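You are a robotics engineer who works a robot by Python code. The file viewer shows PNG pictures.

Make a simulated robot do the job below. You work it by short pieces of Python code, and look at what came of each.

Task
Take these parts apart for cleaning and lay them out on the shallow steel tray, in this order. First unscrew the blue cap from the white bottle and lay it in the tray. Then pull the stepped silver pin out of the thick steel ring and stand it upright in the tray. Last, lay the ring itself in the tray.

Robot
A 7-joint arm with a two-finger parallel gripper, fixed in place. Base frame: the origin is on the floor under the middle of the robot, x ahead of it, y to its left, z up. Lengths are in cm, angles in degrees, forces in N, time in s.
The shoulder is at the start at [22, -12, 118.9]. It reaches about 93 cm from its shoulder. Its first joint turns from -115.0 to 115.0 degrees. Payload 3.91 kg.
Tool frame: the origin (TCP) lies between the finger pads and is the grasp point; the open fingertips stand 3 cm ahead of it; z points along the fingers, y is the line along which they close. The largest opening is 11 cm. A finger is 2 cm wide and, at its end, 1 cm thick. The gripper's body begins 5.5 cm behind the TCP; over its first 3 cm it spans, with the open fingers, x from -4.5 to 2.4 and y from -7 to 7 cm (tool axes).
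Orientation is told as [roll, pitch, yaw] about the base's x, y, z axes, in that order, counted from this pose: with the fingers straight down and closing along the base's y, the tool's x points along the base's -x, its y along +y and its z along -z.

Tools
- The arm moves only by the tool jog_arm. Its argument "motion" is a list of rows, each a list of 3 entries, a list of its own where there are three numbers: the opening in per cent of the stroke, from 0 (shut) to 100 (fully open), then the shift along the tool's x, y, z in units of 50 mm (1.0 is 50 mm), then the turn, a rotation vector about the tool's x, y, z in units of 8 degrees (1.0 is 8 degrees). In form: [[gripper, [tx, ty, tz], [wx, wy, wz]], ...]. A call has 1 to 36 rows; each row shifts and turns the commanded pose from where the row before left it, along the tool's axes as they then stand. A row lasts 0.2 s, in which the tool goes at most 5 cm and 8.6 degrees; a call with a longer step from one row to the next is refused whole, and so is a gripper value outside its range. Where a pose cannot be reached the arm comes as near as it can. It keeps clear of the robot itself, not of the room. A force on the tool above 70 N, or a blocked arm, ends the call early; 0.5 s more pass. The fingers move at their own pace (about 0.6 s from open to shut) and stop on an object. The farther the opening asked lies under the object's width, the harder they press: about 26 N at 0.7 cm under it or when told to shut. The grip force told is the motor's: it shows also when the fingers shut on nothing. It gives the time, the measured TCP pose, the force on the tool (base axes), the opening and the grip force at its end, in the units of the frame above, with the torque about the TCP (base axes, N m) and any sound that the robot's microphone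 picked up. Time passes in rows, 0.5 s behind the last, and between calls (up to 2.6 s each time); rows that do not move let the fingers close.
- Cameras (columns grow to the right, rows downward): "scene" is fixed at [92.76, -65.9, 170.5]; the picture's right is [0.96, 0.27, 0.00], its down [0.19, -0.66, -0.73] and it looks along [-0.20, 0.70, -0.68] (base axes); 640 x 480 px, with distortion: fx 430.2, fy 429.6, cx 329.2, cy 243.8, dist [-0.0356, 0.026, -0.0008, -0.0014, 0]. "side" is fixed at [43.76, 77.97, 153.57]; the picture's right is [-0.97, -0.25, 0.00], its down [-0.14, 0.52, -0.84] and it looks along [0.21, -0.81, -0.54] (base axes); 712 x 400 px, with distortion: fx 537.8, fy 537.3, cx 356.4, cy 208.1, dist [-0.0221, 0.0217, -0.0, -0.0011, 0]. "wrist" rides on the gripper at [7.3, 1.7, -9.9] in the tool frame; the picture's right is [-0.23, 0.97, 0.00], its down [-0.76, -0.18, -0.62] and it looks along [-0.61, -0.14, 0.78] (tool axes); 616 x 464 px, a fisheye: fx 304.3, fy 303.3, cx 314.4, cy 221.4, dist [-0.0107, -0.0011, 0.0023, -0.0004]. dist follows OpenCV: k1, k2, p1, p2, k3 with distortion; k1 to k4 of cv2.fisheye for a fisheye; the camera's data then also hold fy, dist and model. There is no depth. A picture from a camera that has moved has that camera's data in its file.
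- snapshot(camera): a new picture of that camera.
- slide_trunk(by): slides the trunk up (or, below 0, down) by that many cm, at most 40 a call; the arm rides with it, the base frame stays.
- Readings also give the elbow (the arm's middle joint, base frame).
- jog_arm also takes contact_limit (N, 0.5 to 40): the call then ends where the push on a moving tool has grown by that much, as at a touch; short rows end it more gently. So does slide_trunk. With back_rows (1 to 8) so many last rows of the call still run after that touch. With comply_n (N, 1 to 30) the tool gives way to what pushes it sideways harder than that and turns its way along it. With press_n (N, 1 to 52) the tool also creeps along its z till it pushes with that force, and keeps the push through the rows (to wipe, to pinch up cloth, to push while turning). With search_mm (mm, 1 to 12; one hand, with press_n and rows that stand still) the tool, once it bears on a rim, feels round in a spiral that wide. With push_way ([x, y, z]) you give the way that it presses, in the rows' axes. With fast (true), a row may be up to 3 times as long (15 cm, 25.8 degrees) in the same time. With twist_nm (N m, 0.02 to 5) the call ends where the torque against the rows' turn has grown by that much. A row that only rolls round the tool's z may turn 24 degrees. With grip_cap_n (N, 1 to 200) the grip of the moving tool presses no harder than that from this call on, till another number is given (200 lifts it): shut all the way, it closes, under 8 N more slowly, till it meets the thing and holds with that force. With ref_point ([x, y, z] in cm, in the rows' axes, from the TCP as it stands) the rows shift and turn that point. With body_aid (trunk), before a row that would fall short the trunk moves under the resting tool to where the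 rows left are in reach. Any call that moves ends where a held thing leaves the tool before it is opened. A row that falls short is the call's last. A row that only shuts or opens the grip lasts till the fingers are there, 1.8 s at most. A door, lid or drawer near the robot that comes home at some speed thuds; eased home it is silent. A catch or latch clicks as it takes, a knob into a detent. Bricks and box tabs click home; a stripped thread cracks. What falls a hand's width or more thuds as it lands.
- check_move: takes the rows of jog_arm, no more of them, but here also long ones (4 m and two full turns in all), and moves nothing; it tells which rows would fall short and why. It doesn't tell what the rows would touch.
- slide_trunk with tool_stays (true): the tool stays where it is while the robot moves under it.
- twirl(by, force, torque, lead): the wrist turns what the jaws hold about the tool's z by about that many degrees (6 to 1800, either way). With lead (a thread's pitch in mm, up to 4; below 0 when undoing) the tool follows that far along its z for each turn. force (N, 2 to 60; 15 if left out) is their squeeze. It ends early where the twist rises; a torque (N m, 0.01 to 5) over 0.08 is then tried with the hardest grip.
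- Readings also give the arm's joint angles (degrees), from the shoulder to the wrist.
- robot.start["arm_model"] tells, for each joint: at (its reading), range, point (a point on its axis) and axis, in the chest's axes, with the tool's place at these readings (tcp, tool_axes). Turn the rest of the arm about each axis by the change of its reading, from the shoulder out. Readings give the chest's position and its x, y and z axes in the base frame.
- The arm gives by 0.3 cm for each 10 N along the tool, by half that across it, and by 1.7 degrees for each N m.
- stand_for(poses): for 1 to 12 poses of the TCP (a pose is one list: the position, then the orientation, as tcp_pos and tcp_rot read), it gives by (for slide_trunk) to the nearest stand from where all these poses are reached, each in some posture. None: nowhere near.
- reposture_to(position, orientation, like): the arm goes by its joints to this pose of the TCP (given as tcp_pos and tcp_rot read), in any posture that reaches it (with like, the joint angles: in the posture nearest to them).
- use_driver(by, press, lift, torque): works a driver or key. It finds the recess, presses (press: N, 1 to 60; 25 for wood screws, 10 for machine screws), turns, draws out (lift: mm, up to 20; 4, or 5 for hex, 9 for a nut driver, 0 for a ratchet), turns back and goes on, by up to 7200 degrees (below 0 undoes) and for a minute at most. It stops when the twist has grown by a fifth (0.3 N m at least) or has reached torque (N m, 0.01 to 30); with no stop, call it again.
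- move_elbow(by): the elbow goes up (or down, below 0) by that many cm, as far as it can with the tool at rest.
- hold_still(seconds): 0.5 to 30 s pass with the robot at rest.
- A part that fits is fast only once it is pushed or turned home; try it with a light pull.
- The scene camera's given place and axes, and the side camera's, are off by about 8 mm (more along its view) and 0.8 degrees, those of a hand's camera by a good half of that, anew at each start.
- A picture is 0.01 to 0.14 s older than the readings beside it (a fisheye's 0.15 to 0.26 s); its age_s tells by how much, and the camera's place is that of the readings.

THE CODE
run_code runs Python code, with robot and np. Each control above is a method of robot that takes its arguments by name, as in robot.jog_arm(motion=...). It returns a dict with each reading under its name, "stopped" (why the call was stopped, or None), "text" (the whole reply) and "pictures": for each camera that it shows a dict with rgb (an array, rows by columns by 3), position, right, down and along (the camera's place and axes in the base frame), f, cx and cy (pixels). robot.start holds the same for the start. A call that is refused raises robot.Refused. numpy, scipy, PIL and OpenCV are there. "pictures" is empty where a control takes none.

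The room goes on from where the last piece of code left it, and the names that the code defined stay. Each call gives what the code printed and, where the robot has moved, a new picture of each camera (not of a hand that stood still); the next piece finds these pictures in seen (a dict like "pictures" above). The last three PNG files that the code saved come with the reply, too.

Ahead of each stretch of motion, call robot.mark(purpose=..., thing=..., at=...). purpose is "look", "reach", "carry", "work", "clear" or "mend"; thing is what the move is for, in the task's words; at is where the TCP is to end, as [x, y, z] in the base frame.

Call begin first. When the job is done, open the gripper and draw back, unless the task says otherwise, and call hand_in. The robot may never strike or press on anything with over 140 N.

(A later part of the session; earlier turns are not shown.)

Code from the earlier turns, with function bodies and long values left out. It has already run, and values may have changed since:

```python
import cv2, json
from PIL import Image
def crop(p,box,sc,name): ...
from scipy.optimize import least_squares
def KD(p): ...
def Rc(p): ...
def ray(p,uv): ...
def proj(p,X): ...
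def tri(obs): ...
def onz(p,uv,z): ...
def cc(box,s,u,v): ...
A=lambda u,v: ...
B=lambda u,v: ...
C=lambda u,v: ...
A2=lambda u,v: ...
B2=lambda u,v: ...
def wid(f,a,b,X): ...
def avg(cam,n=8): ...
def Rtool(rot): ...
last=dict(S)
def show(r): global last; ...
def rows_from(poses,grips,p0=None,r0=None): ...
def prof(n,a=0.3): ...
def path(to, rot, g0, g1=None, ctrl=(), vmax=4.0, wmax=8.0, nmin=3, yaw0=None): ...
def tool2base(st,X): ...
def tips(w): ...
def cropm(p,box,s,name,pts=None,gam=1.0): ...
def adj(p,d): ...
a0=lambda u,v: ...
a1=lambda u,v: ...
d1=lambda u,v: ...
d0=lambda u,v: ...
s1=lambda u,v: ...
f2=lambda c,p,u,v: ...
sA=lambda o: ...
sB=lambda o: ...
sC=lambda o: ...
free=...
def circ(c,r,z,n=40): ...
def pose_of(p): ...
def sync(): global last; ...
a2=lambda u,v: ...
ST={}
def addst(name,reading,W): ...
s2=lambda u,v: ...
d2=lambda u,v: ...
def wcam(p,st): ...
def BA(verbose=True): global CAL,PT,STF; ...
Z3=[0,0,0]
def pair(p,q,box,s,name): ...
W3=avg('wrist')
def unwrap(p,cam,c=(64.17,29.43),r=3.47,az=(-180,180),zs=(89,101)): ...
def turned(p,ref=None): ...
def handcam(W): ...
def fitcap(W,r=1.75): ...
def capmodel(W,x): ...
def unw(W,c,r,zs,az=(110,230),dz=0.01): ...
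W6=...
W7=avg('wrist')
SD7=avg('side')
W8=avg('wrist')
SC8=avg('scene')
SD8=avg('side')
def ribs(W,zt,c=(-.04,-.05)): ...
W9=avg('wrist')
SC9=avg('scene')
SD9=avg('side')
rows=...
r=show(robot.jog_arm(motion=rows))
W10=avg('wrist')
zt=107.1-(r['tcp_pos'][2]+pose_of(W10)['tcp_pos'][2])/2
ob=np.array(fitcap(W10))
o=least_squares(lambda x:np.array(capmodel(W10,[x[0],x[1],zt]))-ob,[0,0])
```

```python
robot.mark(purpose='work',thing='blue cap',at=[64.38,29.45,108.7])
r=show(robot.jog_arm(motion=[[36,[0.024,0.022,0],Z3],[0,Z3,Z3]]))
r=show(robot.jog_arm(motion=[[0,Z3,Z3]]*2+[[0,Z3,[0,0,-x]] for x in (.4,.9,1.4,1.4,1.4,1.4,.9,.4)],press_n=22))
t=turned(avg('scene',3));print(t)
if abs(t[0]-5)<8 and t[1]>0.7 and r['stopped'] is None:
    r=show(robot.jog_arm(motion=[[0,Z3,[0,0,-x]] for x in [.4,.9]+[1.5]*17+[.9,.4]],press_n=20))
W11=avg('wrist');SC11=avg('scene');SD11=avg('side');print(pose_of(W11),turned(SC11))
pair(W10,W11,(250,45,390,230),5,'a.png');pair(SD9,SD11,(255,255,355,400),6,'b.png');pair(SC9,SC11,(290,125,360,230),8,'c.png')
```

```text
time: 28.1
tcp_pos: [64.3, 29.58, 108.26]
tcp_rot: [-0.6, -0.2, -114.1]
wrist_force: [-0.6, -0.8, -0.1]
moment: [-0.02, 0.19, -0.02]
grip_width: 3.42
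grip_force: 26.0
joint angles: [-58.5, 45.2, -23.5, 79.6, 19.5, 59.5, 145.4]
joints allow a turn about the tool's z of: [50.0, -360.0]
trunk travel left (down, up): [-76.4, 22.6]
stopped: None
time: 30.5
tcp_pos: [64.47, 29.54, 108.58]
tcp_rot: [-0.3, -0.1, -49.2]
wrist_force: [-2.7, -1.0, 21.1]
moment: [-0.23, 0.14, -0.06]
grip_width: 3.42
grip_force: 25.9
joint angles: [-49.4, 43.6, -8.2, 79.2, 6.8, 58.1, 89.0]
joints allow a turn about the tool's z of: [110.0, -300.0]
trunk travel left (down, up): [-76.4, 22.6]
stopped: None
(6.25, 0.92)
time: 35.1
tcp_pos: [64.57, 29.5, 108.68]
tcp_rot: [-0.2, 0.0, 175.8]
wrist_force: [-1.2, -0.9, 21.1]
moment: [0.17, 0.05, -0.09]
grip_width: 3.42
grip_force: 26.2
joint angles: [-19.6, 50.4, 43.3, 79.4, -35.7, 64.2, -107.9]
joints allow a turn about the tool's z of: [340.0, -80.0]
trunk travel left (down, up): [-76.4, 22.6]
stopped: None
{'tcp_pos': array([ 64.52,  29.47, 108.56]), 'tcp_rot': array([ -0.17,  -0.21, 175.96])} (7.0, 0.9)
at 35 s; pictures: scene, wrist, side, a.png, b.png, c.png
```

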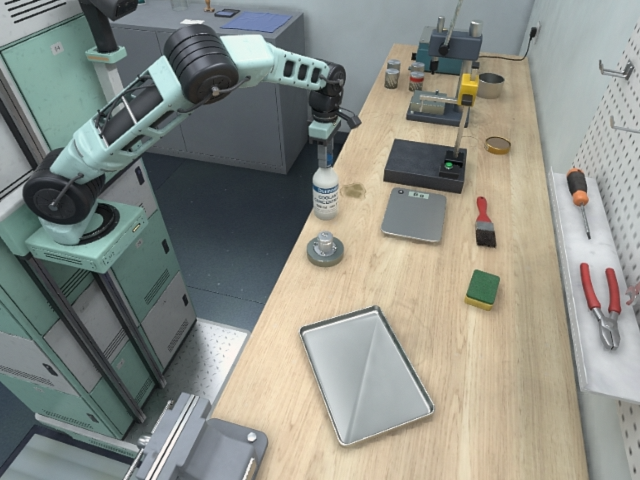

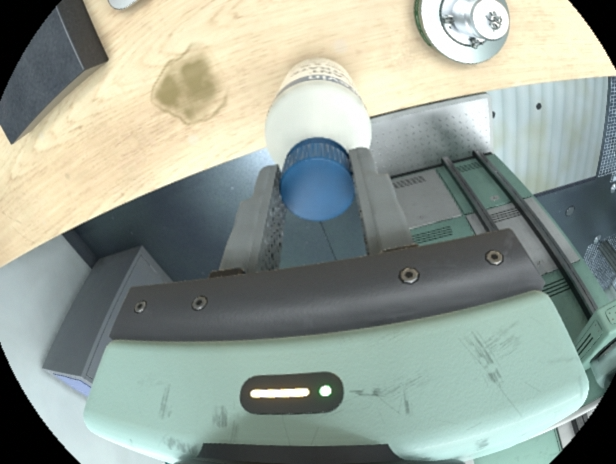

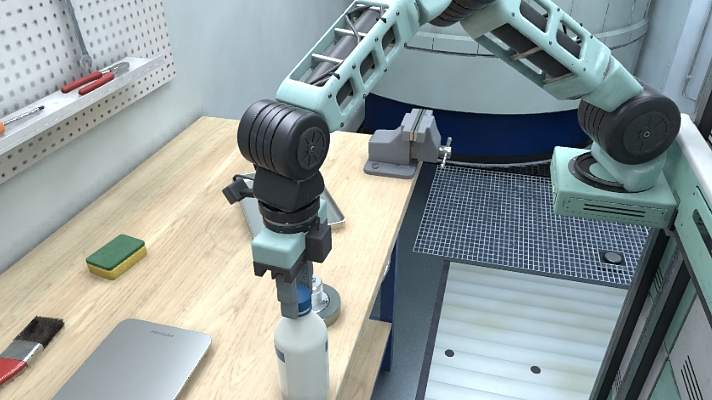

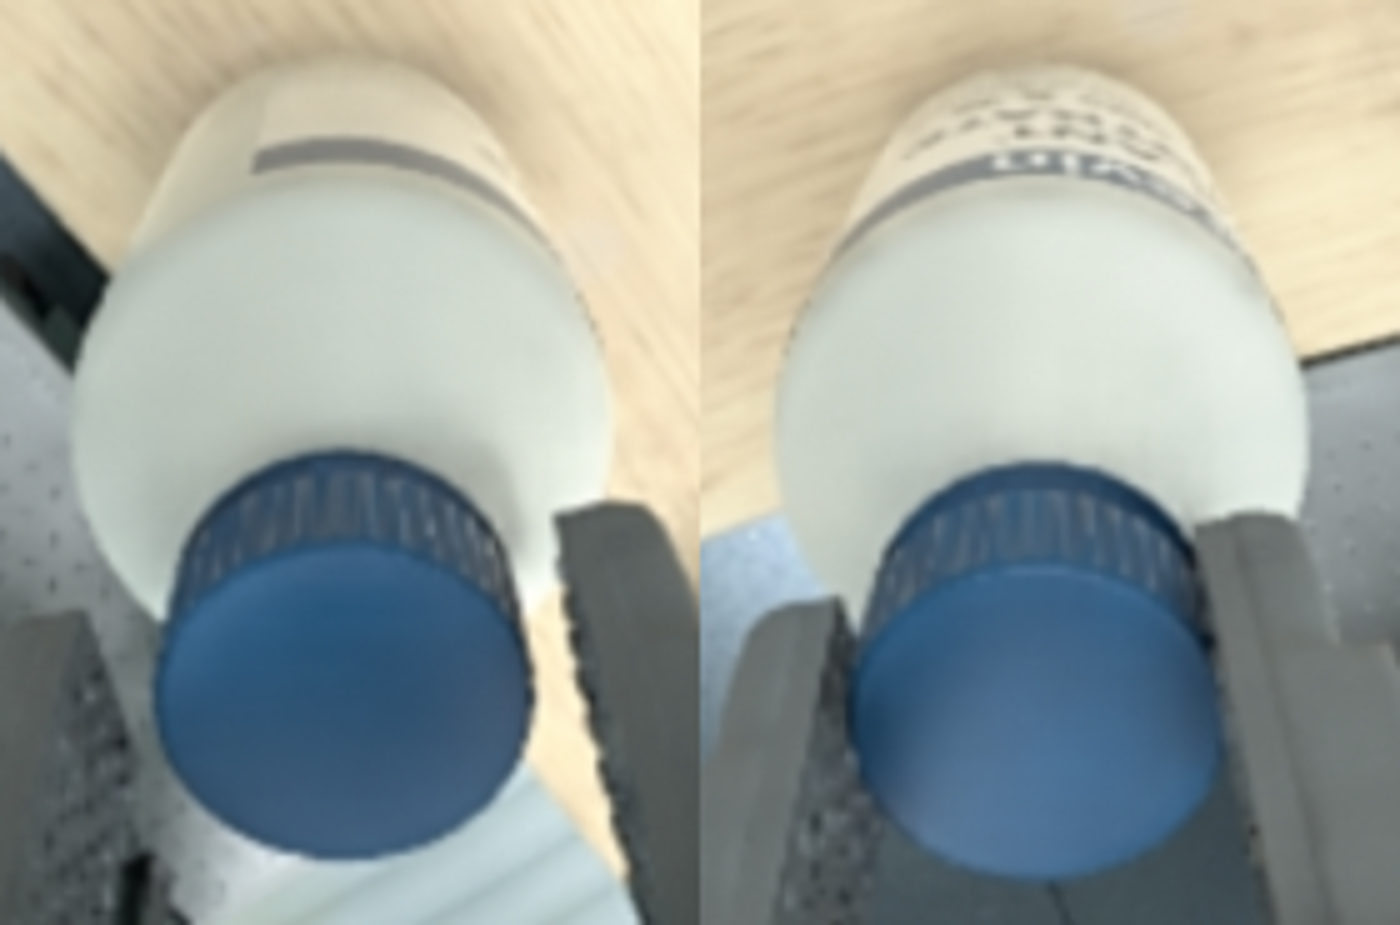

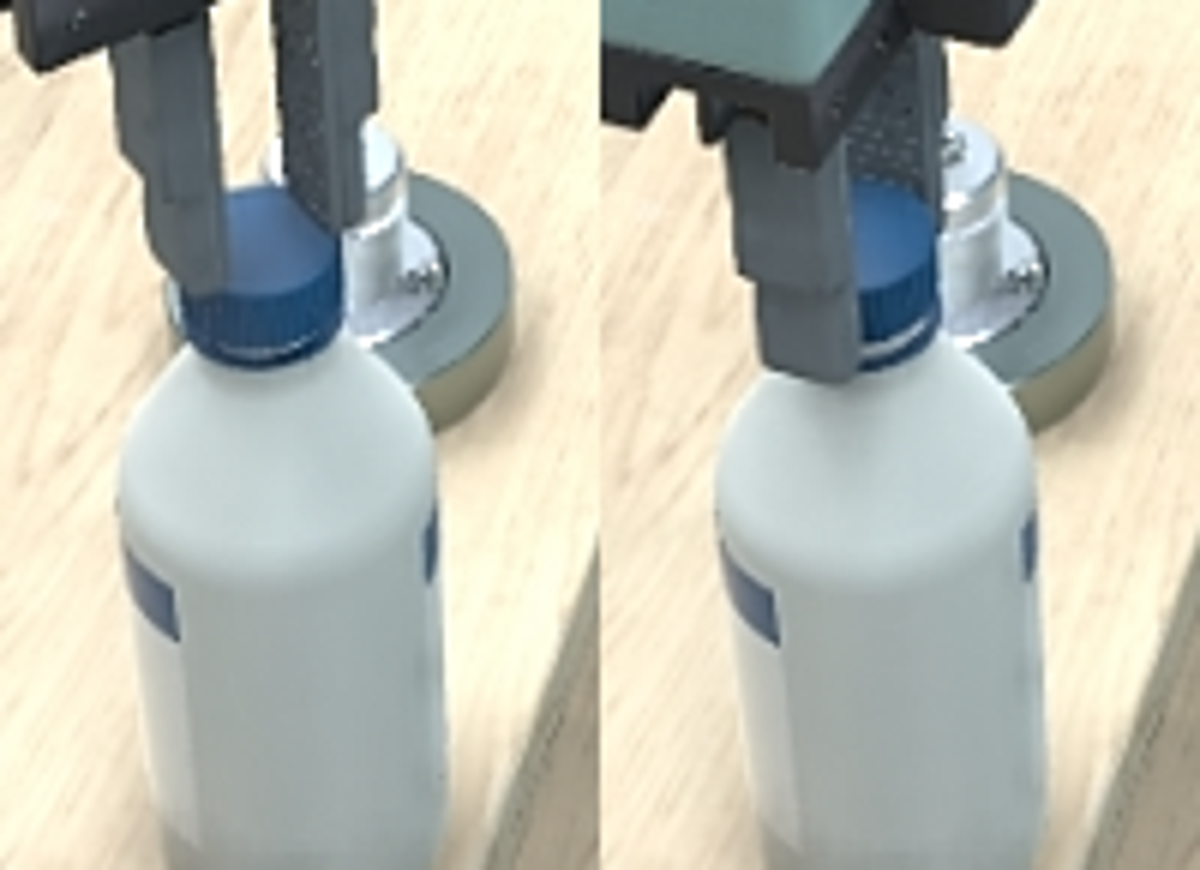

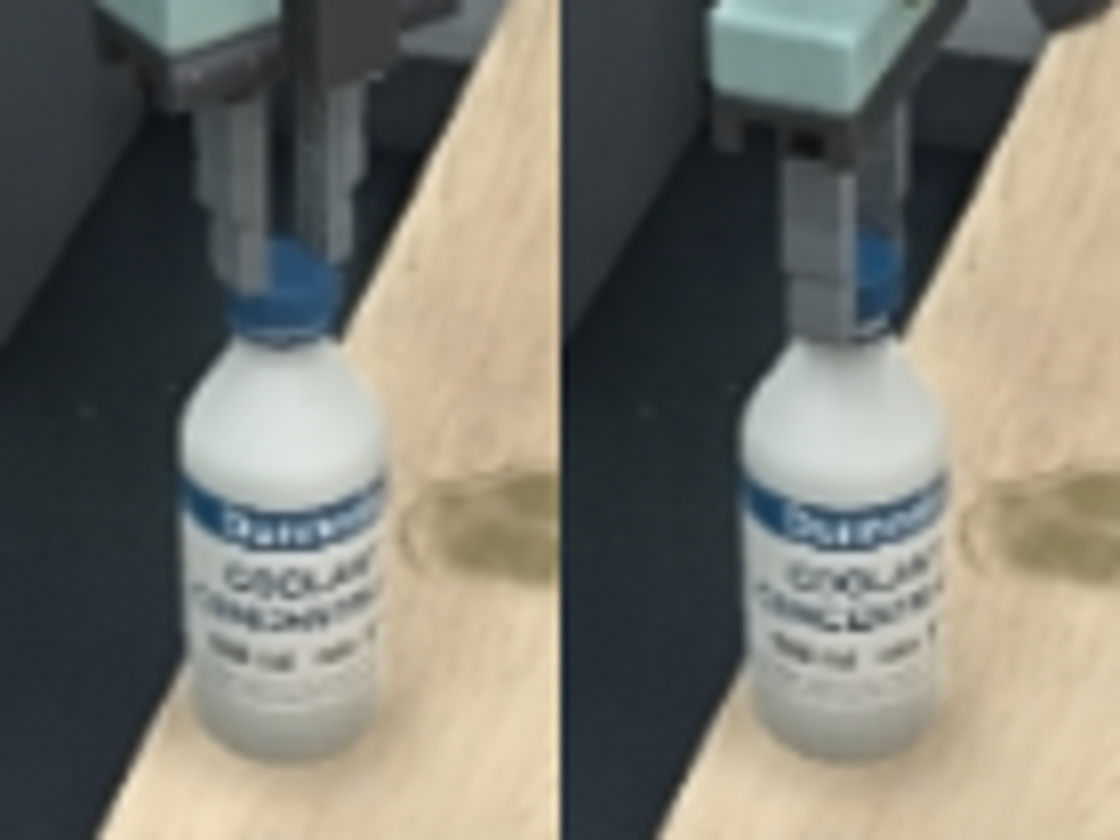

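```python
r11=r
robot.mark(purpose='work',thing='blue cap',at=[64.5,29.5,109.1])
r=show(robot.jog_arm(motion=[[0,Z3,[0,0,-x]] for x in (.4,.9,1.4,1.5,1.4,.9,.4)],press_n=16))
up=r['wrist_force'][2]/22+0.45
r=show(robot.jog_arm(motion=[[0,[0,0,-up/5*x],Z3] for x in (.3,.3,.25,.15)]+[[0,Z3,Z3]]*2))
W12=avg('wrist');SC12=avg('scene');SD12=avg('side');print(pose_of(W12),turned(SC12))
pair(W11,W12,(250,45,390,230),5,'a.png');pair(SD11,SD12,(255,255,355,400),6,'b.png');pair(SC11,SC12,(290,125,360,230),8,'c.png')
```

```text
time: 36.9
tcp_pos: [64.52, 29.51, 108.68]
tcp_rot: [-0.3, -0.1, -129.3]
wrist_force: [-1.2, -2.0, 15.1]
moment: [0.0, 0.18, -0.09]
grip_width: 3.42
grip_force: 25.7
joint angles: [-15.0, 54.6, 53.6, 79.4, -44.7, 68.4, -157.5]
joints allow a turn about the tool's z of: [360.0, -20.0]
trunk travel left (down, up): [-76.4, 22.6]
stopped: None
time: 38.1
tcp_pos: [64.45, 29.61, 108.93]
tcp_rot: [-0.2, -0.3, -128.7]
wrist_force: [0.2, 0.4, 0.3]
mean force: [0.03, 0.19, -0.13]
moment: [0.03, 0.02, 0.0]
grip_width: 3.42
grip_force: 26.0
joint angles: [-14.9, 54.3, 53.8, 79.3, -44.5, 68.8, -158.1]
joints allow a turn about the tool's z of: [360.0, -20.0]
trunk travel left (down, up): [-76.4, 22.6]
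stopped: None
{'tcp_pos': array([ 64.42,  29.54, 108.89]), 'tcp_rot': array([  -0.18,   -0.37, -128.62])} (7.0, 0.93)
at 38 s; pictures: scene, wrist, side, a.png, b.png, c.png
```

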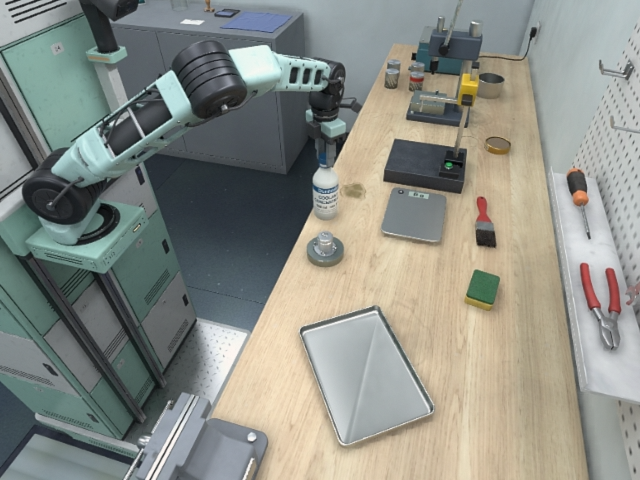

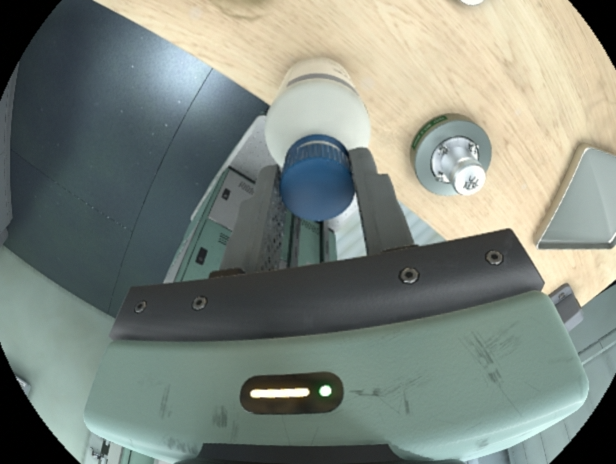

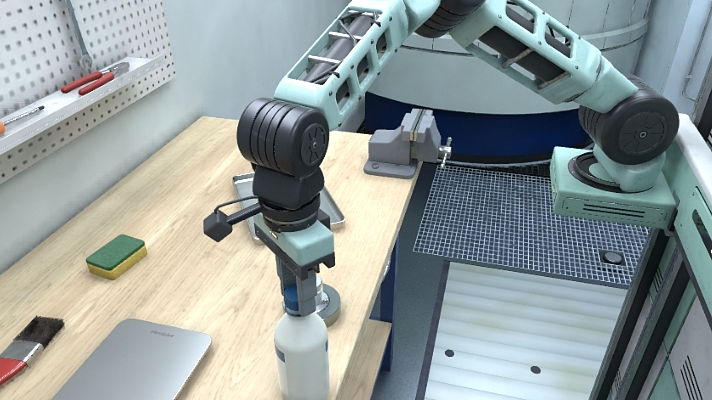

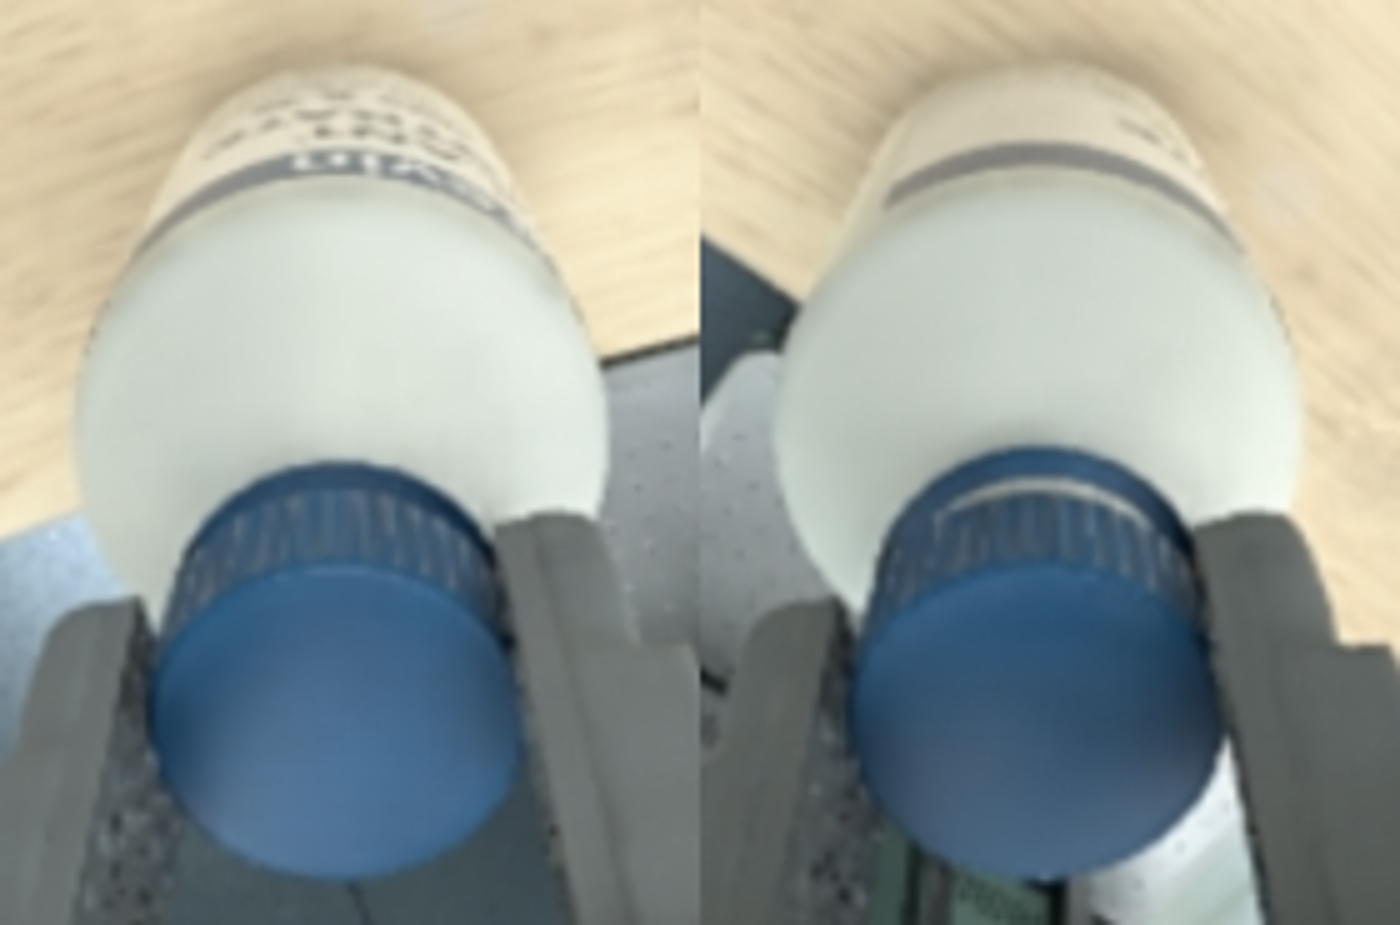

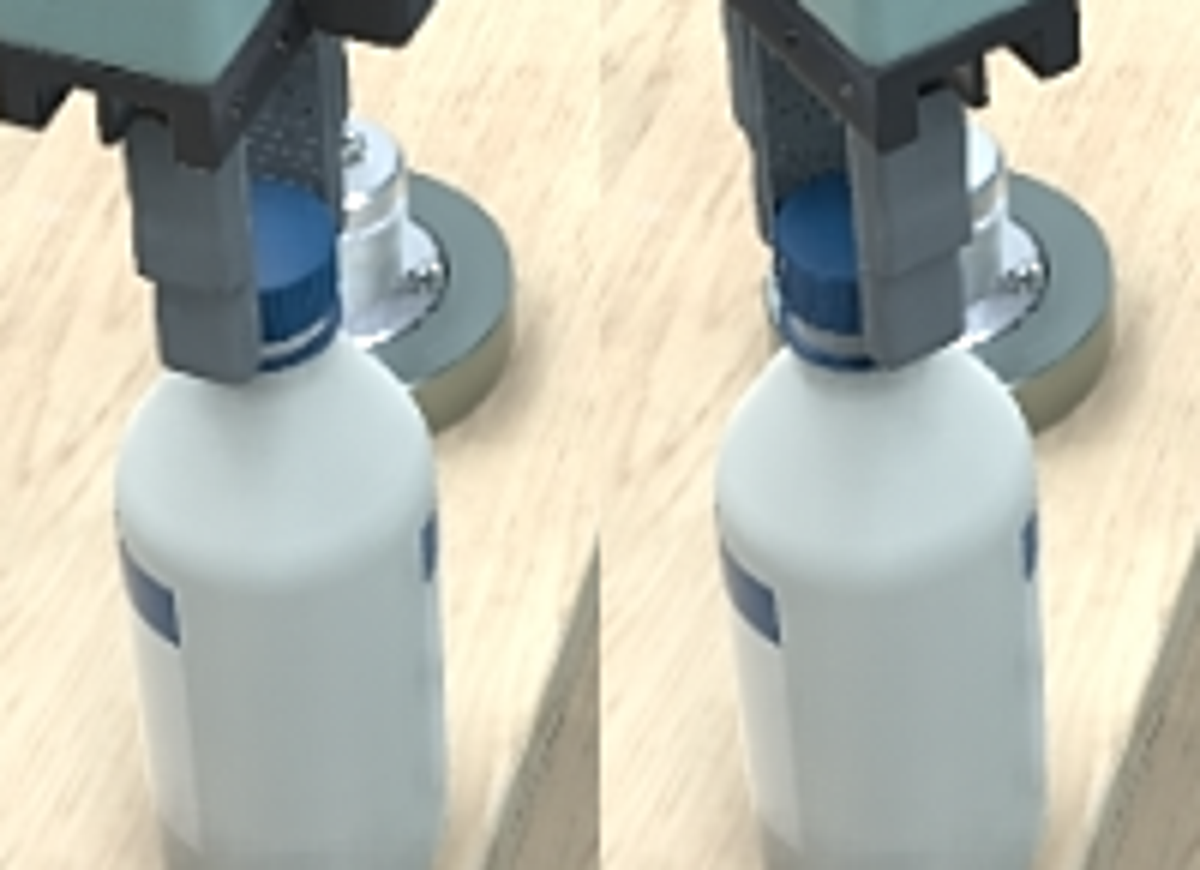

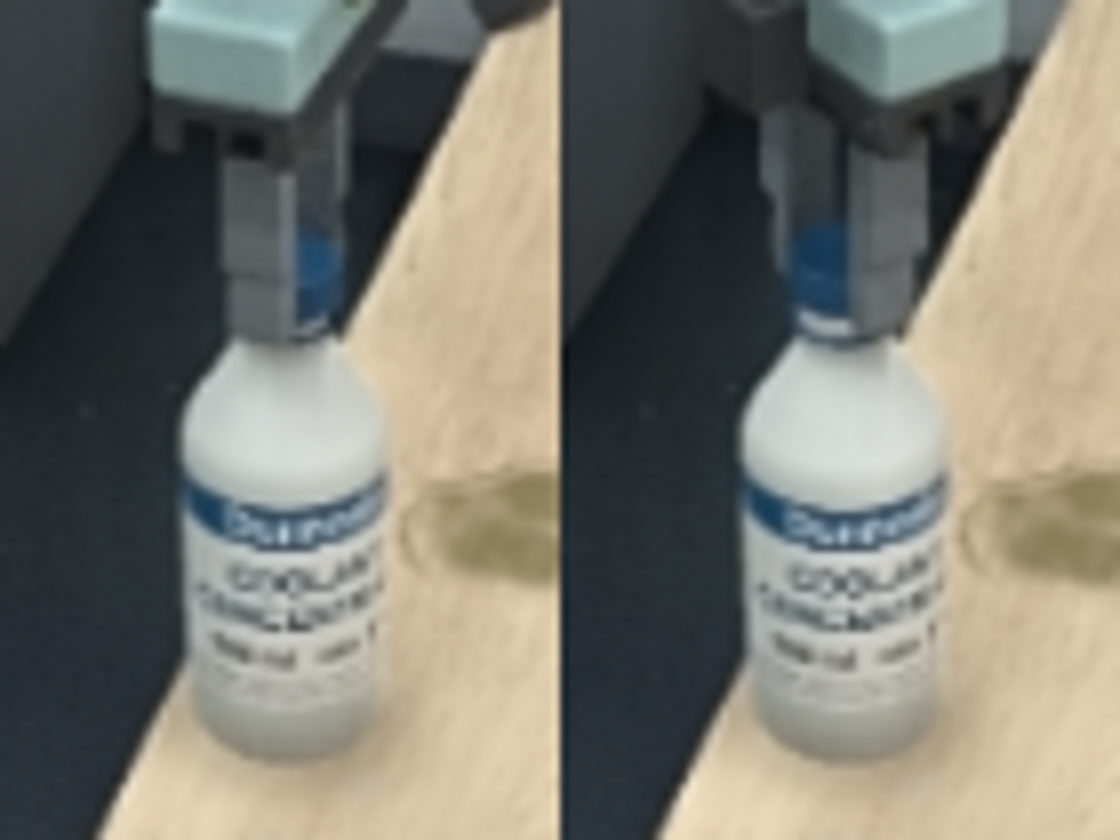

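```python
r12=r
from math import comb
def bez(pts,n=300):
    pts=np.array(pts,float);k=len(pts)-1;t=np.linspace(0,1,n)
    return sum(comb(k,i)*((1-t)**(k-i)*t**i)[:,None]*pts[i] for i in range(k+1))
def hop(to,yaw,g0,g1=None,lift=2.0,h0=8,h1=12,drop=1.0,vmax=4.0,yaw0=None,a=0.3):
    # straight up, an arc, straight down; turning and opening happen on the arc
    g1=g0 if g1 is None else g1
    p=np.array(last['tcp_pos'],float);q=np.array(to,float);z=np.array([0,0,1.])
    cur=np.vstack([p,bez([p+lift*z,p+(lift+h0)*z,q+(drop+h1)*z,q+drop*z]),q])
    L=np.r_[0,np.cumsum(np.linalg.norm(np.diff(cur,axis=0),axis=1))]
    r0=np.array(last['tcp_rot'],float)
    if yaw0 is not None: r0[2]+=360*round((yaw0-r0[2])/360)
    n=min(36,int(np.ceil(L[-1]/vmax/(1-a))));s=prof(n,a)*L[-1]
    f=np.clip((s-lift)/(L[-1]-lift-drop),0,1)
    poses=[(np.array([np.interp(x,L,cur[:,j]) for j in range(3)]),r0+(np.array([0,0,yaw])-r0)*k) for x,k in zip(s,f)]
    return rows_from(poses,g0+(g1-g0)*f),poses
TC=np.mean([PT['t%d'%i] for i in range(4)],0);tu=np.array([.571,-.821,0]);tv=np.array([.821,.571,0])
capxy=(TC+9.2*tu-4.6*tv)[:2];print(capxy)
rows,ps=hop([*capxy,93.0],112,0,lift=2.2,h0=7,h1=16,drop=1.5,yaw0=231)
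chk=robot.check_move(motion=rows)['text'];print(len(rows),chk,max(np.linalg.norm(x[2])*8 for x in rows))
if chk.startswith('every'):
    robot.mark(purpose='carry',thing='blue cap',at=[*capxy.tolist(),91.3])
    r=show(robot.jog_arm(motion=rows));r13=r
    W13=avg('wrist');SC13=avg('scene');SD13=avg('side')
    crop(W13,(0,0,616,464),2,'a.png');crop(SD13,(220,120,400,400),4,'b.png')
```

```text
[ 87.65 -28.63]
27 every row is in reach 6.645626299839732
time: 44.6
tcp_pos: [87.5, -28.88, 93.2]
tcp_rot: [-0.2, 0.2, 112.0]
wrist_force: [-0.2, -0.7, -0.1]
moment: [0.02, 0.0, 0.0]
grip_width: 3.42
grip_force: 25.9
joint angles: [24.8, 71.1, 24.9, 54.1, -27.6, 59.3, -113.5]
joints allow a turn about the tool's z of: [320.0, -70.0]
trunk travel left (down, up): [-76.4, 22.6]
stopped: None
at 45 s; pictures: scene, wrist, side, a.png, b.png
```

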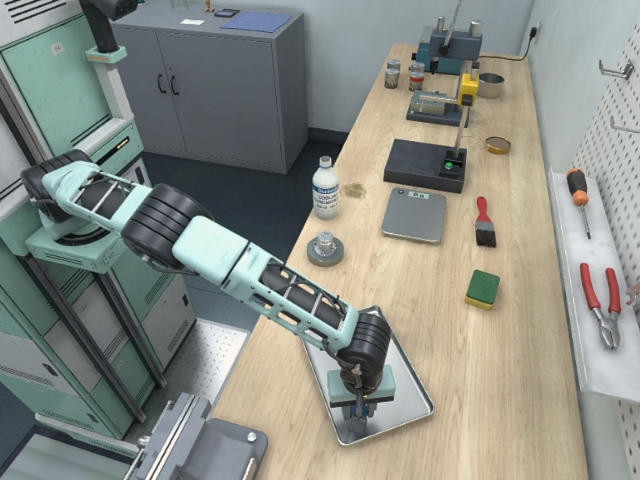

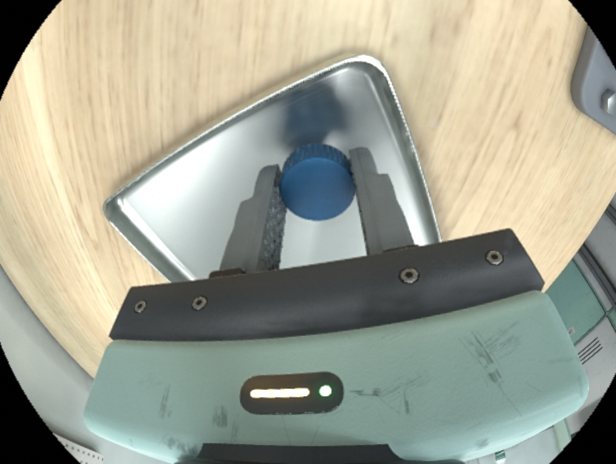

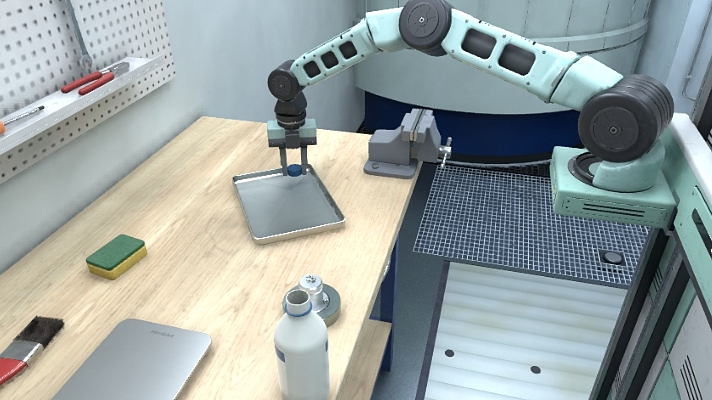

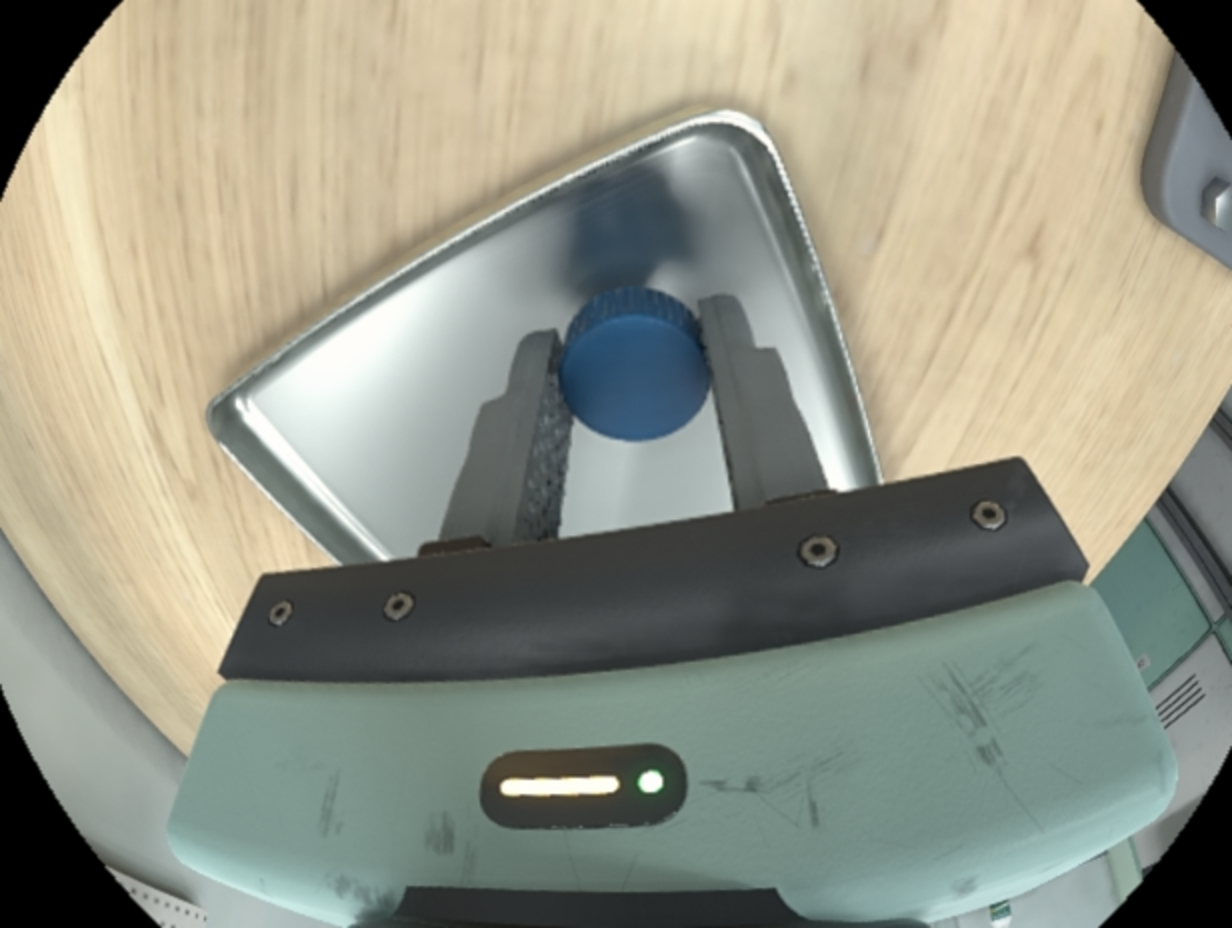

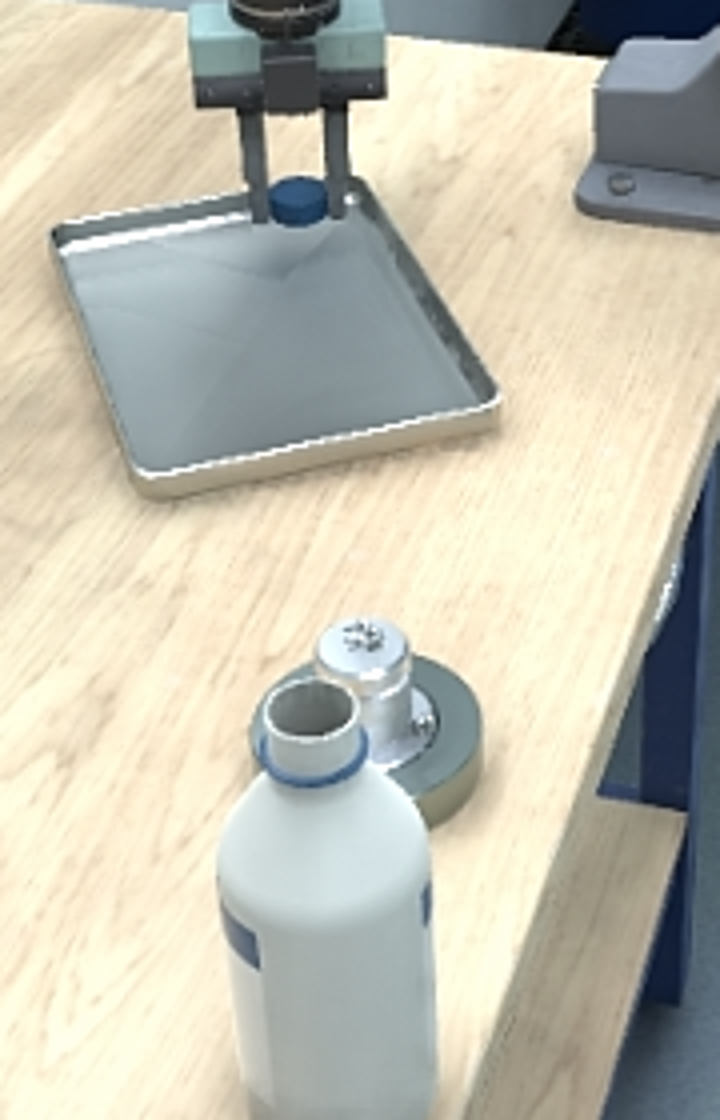

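```python
robot.mark(purpose='carry',thing='blue cap',at=[87.5,-28.8,91.2])
r=show(robot.jog_arm(motion=[[0,[0,0,.09],Z3]]*2+[[0,[0,0,.045],Z3]]*9,contact_limit=2.5))
print(sync())
crop(W12,(400,105,505,205),9,'a.png');crop(W10,(385,130,485,230),9,'b.png');crop(W11,(405,0,520,75),9,'c.png')
```

```text
time: 46.9
tcp_pos: [87.35, -28.74, 91.44]
tcp_rot: [-0.2, 0.2, 112.0]
wrist_force: [1.0, -0.6, 1.7]
moment: [-0.01, 0.02, 0.0]
grip_width: 3.42
grip_force: 26.0
joint angles: [24.5, 72.8, 24.5, 53.7, -27.8, 57.9, -113.5]
joints allow a turn about the tool's z of: [320.0, -70.0]
trunk travel left (down, up): [-76.5, 22.5]
stopped in row 9: the force on the tool changed by as much as was asked; the commanded pose now lies on the row's line, as far along as the tool got
stopped: stopped in row 9: the force on the tool changed by as much as was asked; the commanded pose now lies on the row's line, as far along as the tool got
(array([ 87.61, -28.85,  91.47]), array([ -0.23,   0.07, 112.27]))
at 47 s; pictures: scene, wrist, side, a.png, b.png, c.png
```

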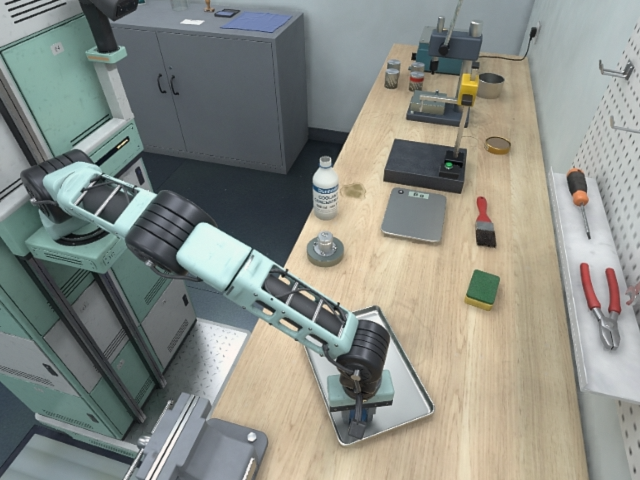

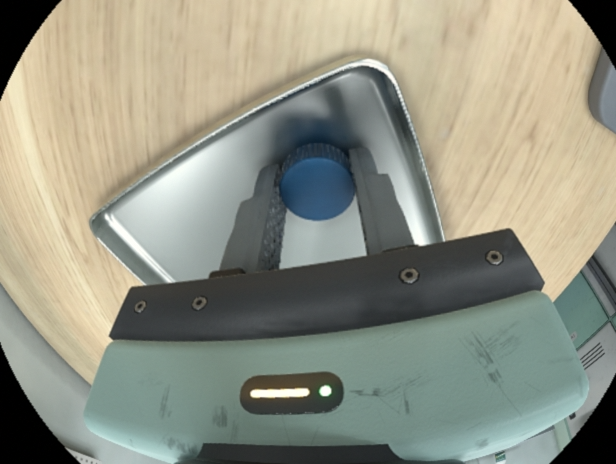

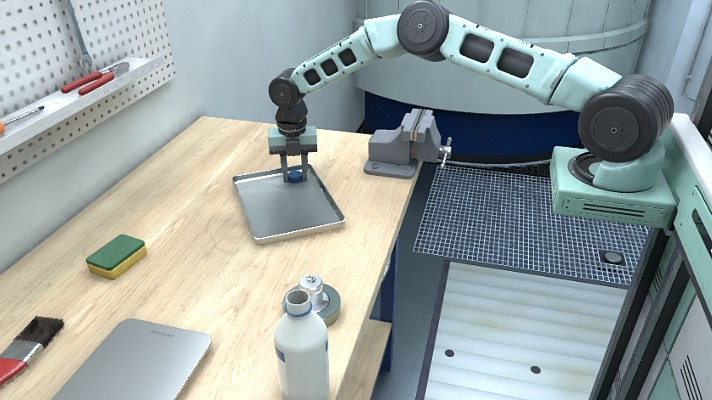

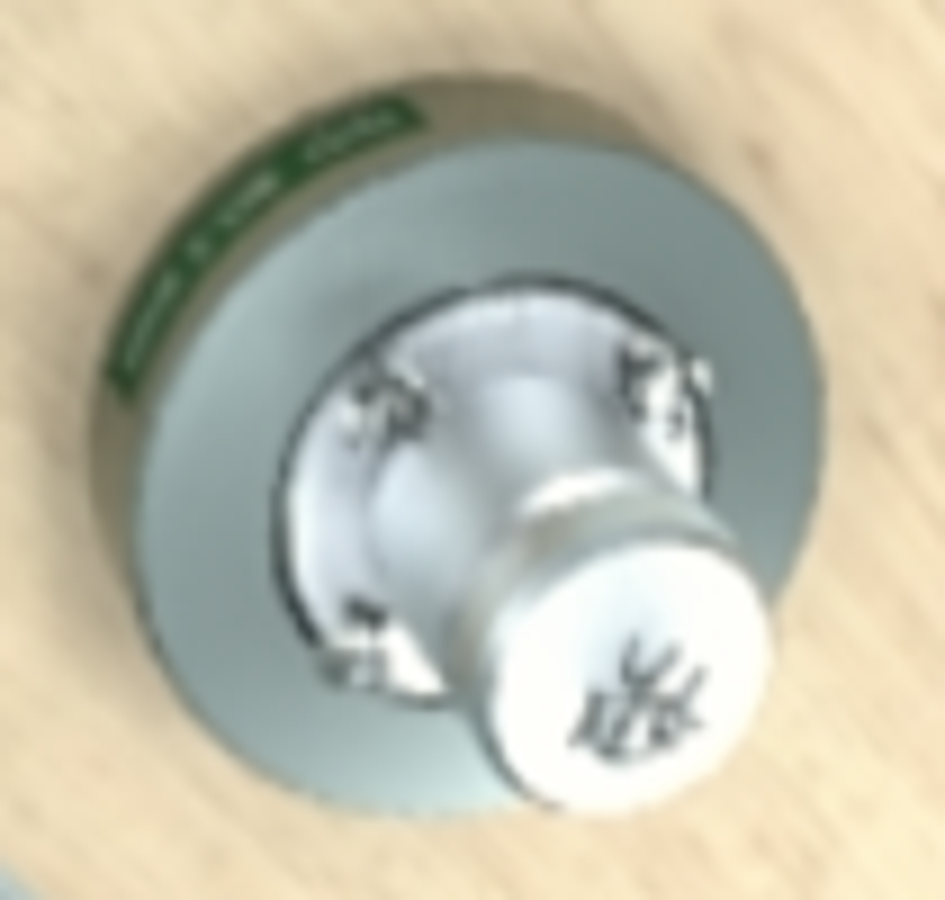

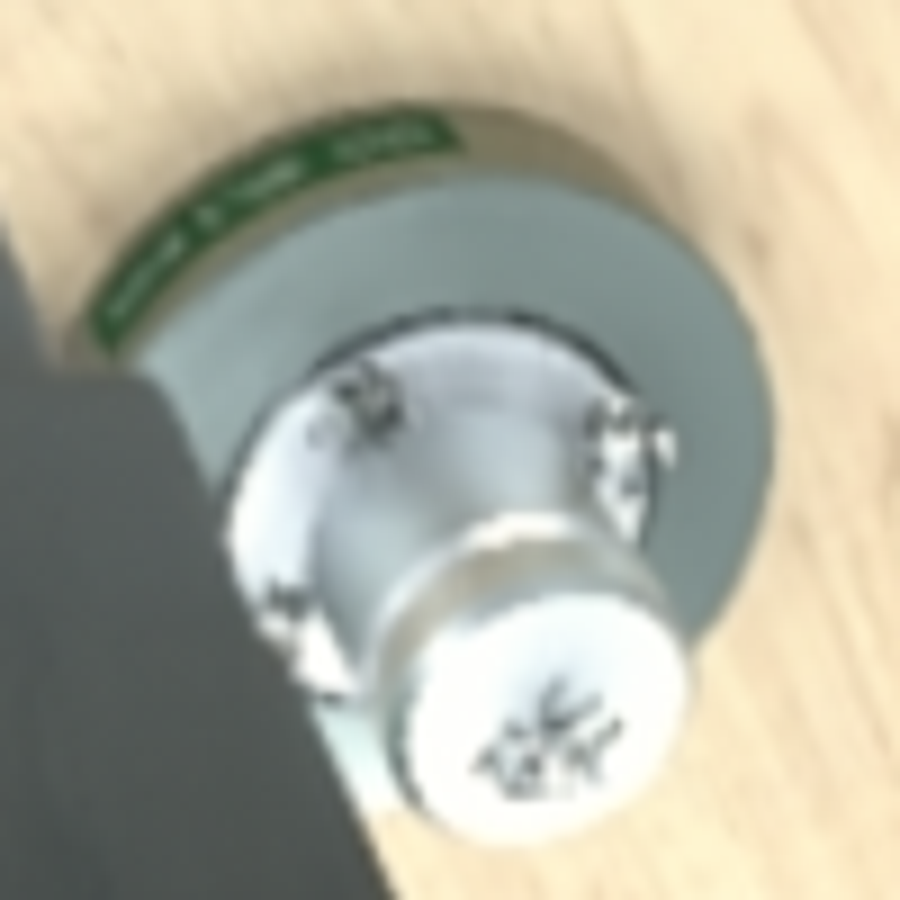

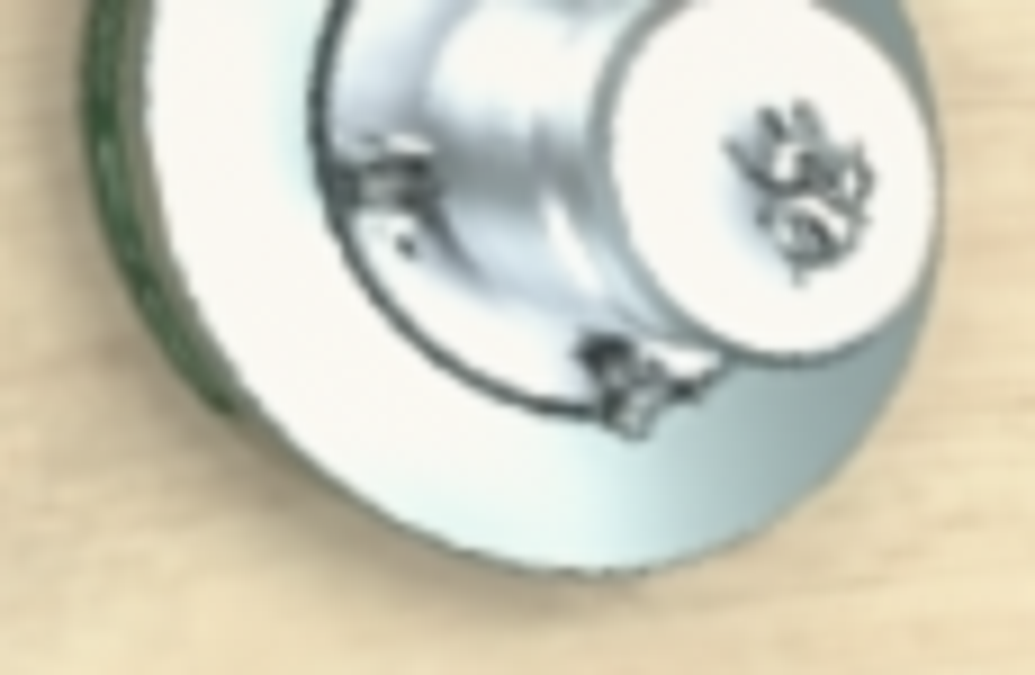

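```python
addst('10',([64.3,29.35,108.4],[-.2,-.3,-114.2]),W10);addst('11',(r11['tcp_pos'],r11['tcp_rot']),W11);addst('12',(r12['tcp_pos'],r12['tcp_rot']),W12);addst('13',(r13['tcp_pos'],r13['tcp_rot']),W13)
free['pin']+=[(('wrist',W12,cc((400,105),9,630,680)),.7),(('wrist',W10,cc((385,130),9,548,720)),.7),(('wrist',W11,cc((405,0),9,774,168)),.8)]
free['ring']+=[(('wrist',W12,cc((400,105),9,494,494)),1.0)]
free['t3'].append((f2('wrist',W13,748,120),2));free['t2'].append((f2('wrist',W13,210,412),2))
BA()
pn=PT['pin']
M=np.vstack([circ(pn,1.9,pn[2]),circ(pn,4.95,PT['ring'][2]),circ(pn,4.95,88.15),circ(pn,3,PT['ring'][2])])
cropm(adj(wcam(W12,STF['12']),CAL['wrist']),(400,105,505,205),9,'a.png',M);cropm(adj(wcam(W11,STF['11']),CAL['wrist']),(405,0,520,75),9,'b.png',M)
```

```text
{'scene': array([-0.1 ,  0.08,  0.97, -0.67, -0.11,  0.16]), 'side': array([ 0.05, -0.34,  0.72, -0.15, -0.25, -0.04]), 'wrist': array([-0.09,  0.3 , -0.38, -0.05,  0.02, -0.3 ])} [ 0.09  0.01 -0.   -0.04 -0.03 -0.06 -0.01  0.02 -0.07 -0.    0.04  0.01
 -0.03 -0.01  0.05  0.02  0.01  0.    0.   -0.    0.    0.01 -0.    0.
 -0.3  -0.01  0.02  0.03 -0.07 -0.1   0.04  0.01 -0.01  0.    0.04  0.04
  0.02 -0.    0.   -0.02  0.    0.03]
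worst [1.34 1.36 1.4  1.48 3.78 3.86]
{'cap': array([ 64.18,  29.46, 106.88]), 'pin': array([68.94, 13.1 , 94.67]), 'ring': array([68.96, 13.14, 90.08]), 'button': array([84.58, 43.45, 89.69]), 'vbolt': array([ 69.65, -38.01,  89.42]), 'fb1': array([ 46.16, -67.7 ,  -3.6 ]), 'fb2': array([ 14.91, -65.67,  -1.06]), 't0': array([ 70.49, -12.58,  89.73]), 't1': array([86.1 , -1.8 , 89.63]), 't2': array([101.58, -24.04,  89.43]), 't3': array([ 85.96, -34.92,  89.45])}
at 47 s; pictures: a.png, b.png
```

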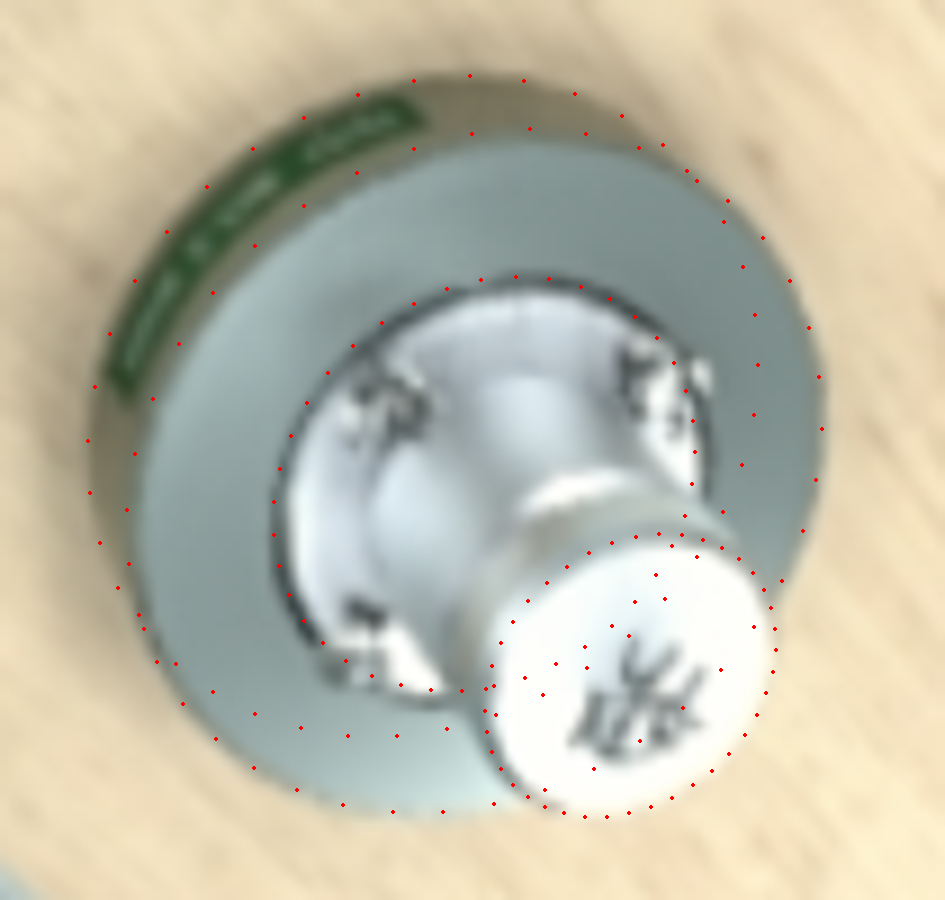

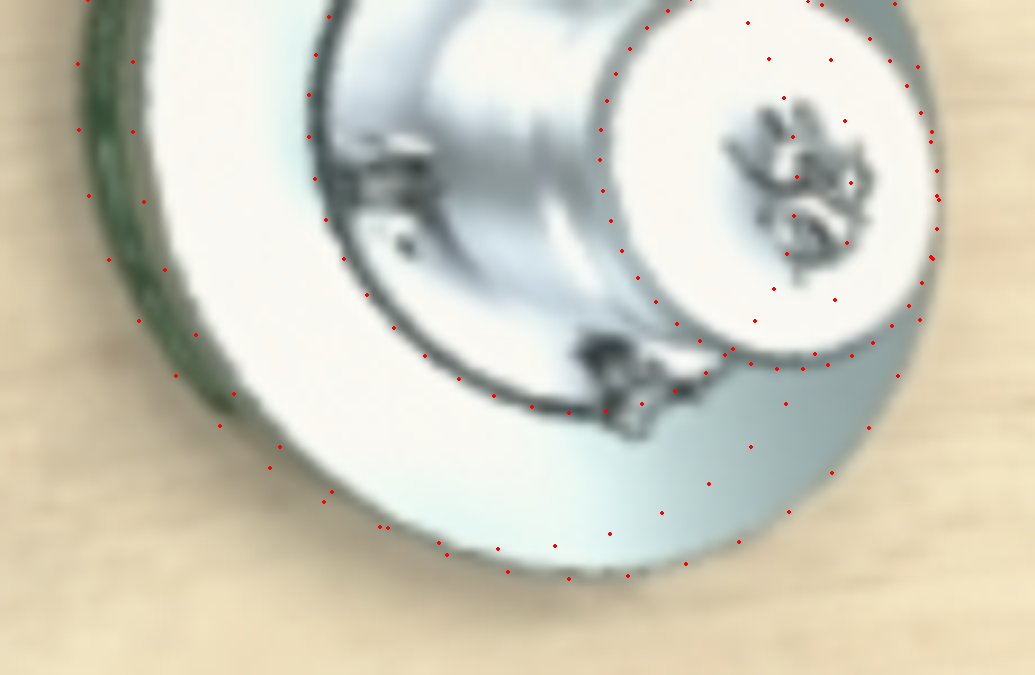

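```python
robot.mark(purpose='clear',thing='blue cap',at=[87.5,-28.8,91.5])
r=show(robot.jog_arm(motion=[[45,[0,0,-0.01],Z3]]))
q=pose_of(robot.snapshot(camera='wrist')['pictures']['wrist'])
last=dict(last,tcp_pos=(np.array(r['tcp_pos'])+q['tcp_pos']+np.array([87.48,-28.8,91.47]))/3)
if r['grip_width']>4.0:
    rows,ps=hop([68.95,13.1,95.1],125,45,62,lift=2.5,h0=10,h1=7,drop=4.5)
    chk=robot.check_move(motion=rows)['text'];print(len(rows),chk)
    if chk.startswith('every'):
        robot.mark(purpose='reach',thing='stepped silver pin',at=[68.95,13.1,95.1])
        r=show(robot.jog_arm(motion=rows));r14=r
        W14=avg('wrist');SC14=avg('scene');SD14=avg('side');print(pose_of(W14))
        addst('14',(r['tcp_pos'],r['tcp_rot']),W14)
        M=np.vstack([circ(pn,1.9,94.8),circ(pn,4.9,90.3),circ(pn,4.9,88.15),circ(pn,3,90.3)])
        cropm(adj(wcam(W14,ST['14']),CAL['wrist']),(215,50,425,260),5,'a.png',M);crop(SC14,(280,190,450,455),4,'b.png');crop(SD14,(260,220,370,350),7,'c.png')
```

```text
time: 47.6
tcp_pos: [87.33, -28.74, 91.44]
tcp_rot: [-0.2, 0.1, 112.0]
wrist_force: [0.9, -0.6, 0.4]
moment: [0.0, 0.01, 0.02]
grip_width: 4.89
grip_force: 0.1
joint angles: [24.5, 72.8, 24.5, 53.6, -27.8, 58.1, -113.5]
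joints allow a turn about the tool's z of: [320.0, -70.0]
trunk travel left (down, up): [-76.5, 22.5]
stopped: None
21 every row is in reach
time: 52.2
tcp_pos: [69.18, 13.31, 94.97]
tcp_rot: [0.2, 0.0, 124.9]
wrist_force: [0.4, 0.0, 0.7]
moment: [-0.02, -0.01, -0.01]
grip_width: 6.83
grip_force: 0.2
joint angles: [-11.3, 51.5, 24.4, 96.9, -31.0, 38.7, -72.6]
joints allow a turn about the tool's z of: [310.0, -120.0]
trunk travel left (down, up): [-76.5, 22.5]
stopped: None
{'tcp_pos': array([69.16, 13.25, 94.98]), 'tcp_rot': array([  0.11,  -0.14, 125.06])}
at 52 s; pictures: scene, wrist, side, a.png, b.png, c.png
```

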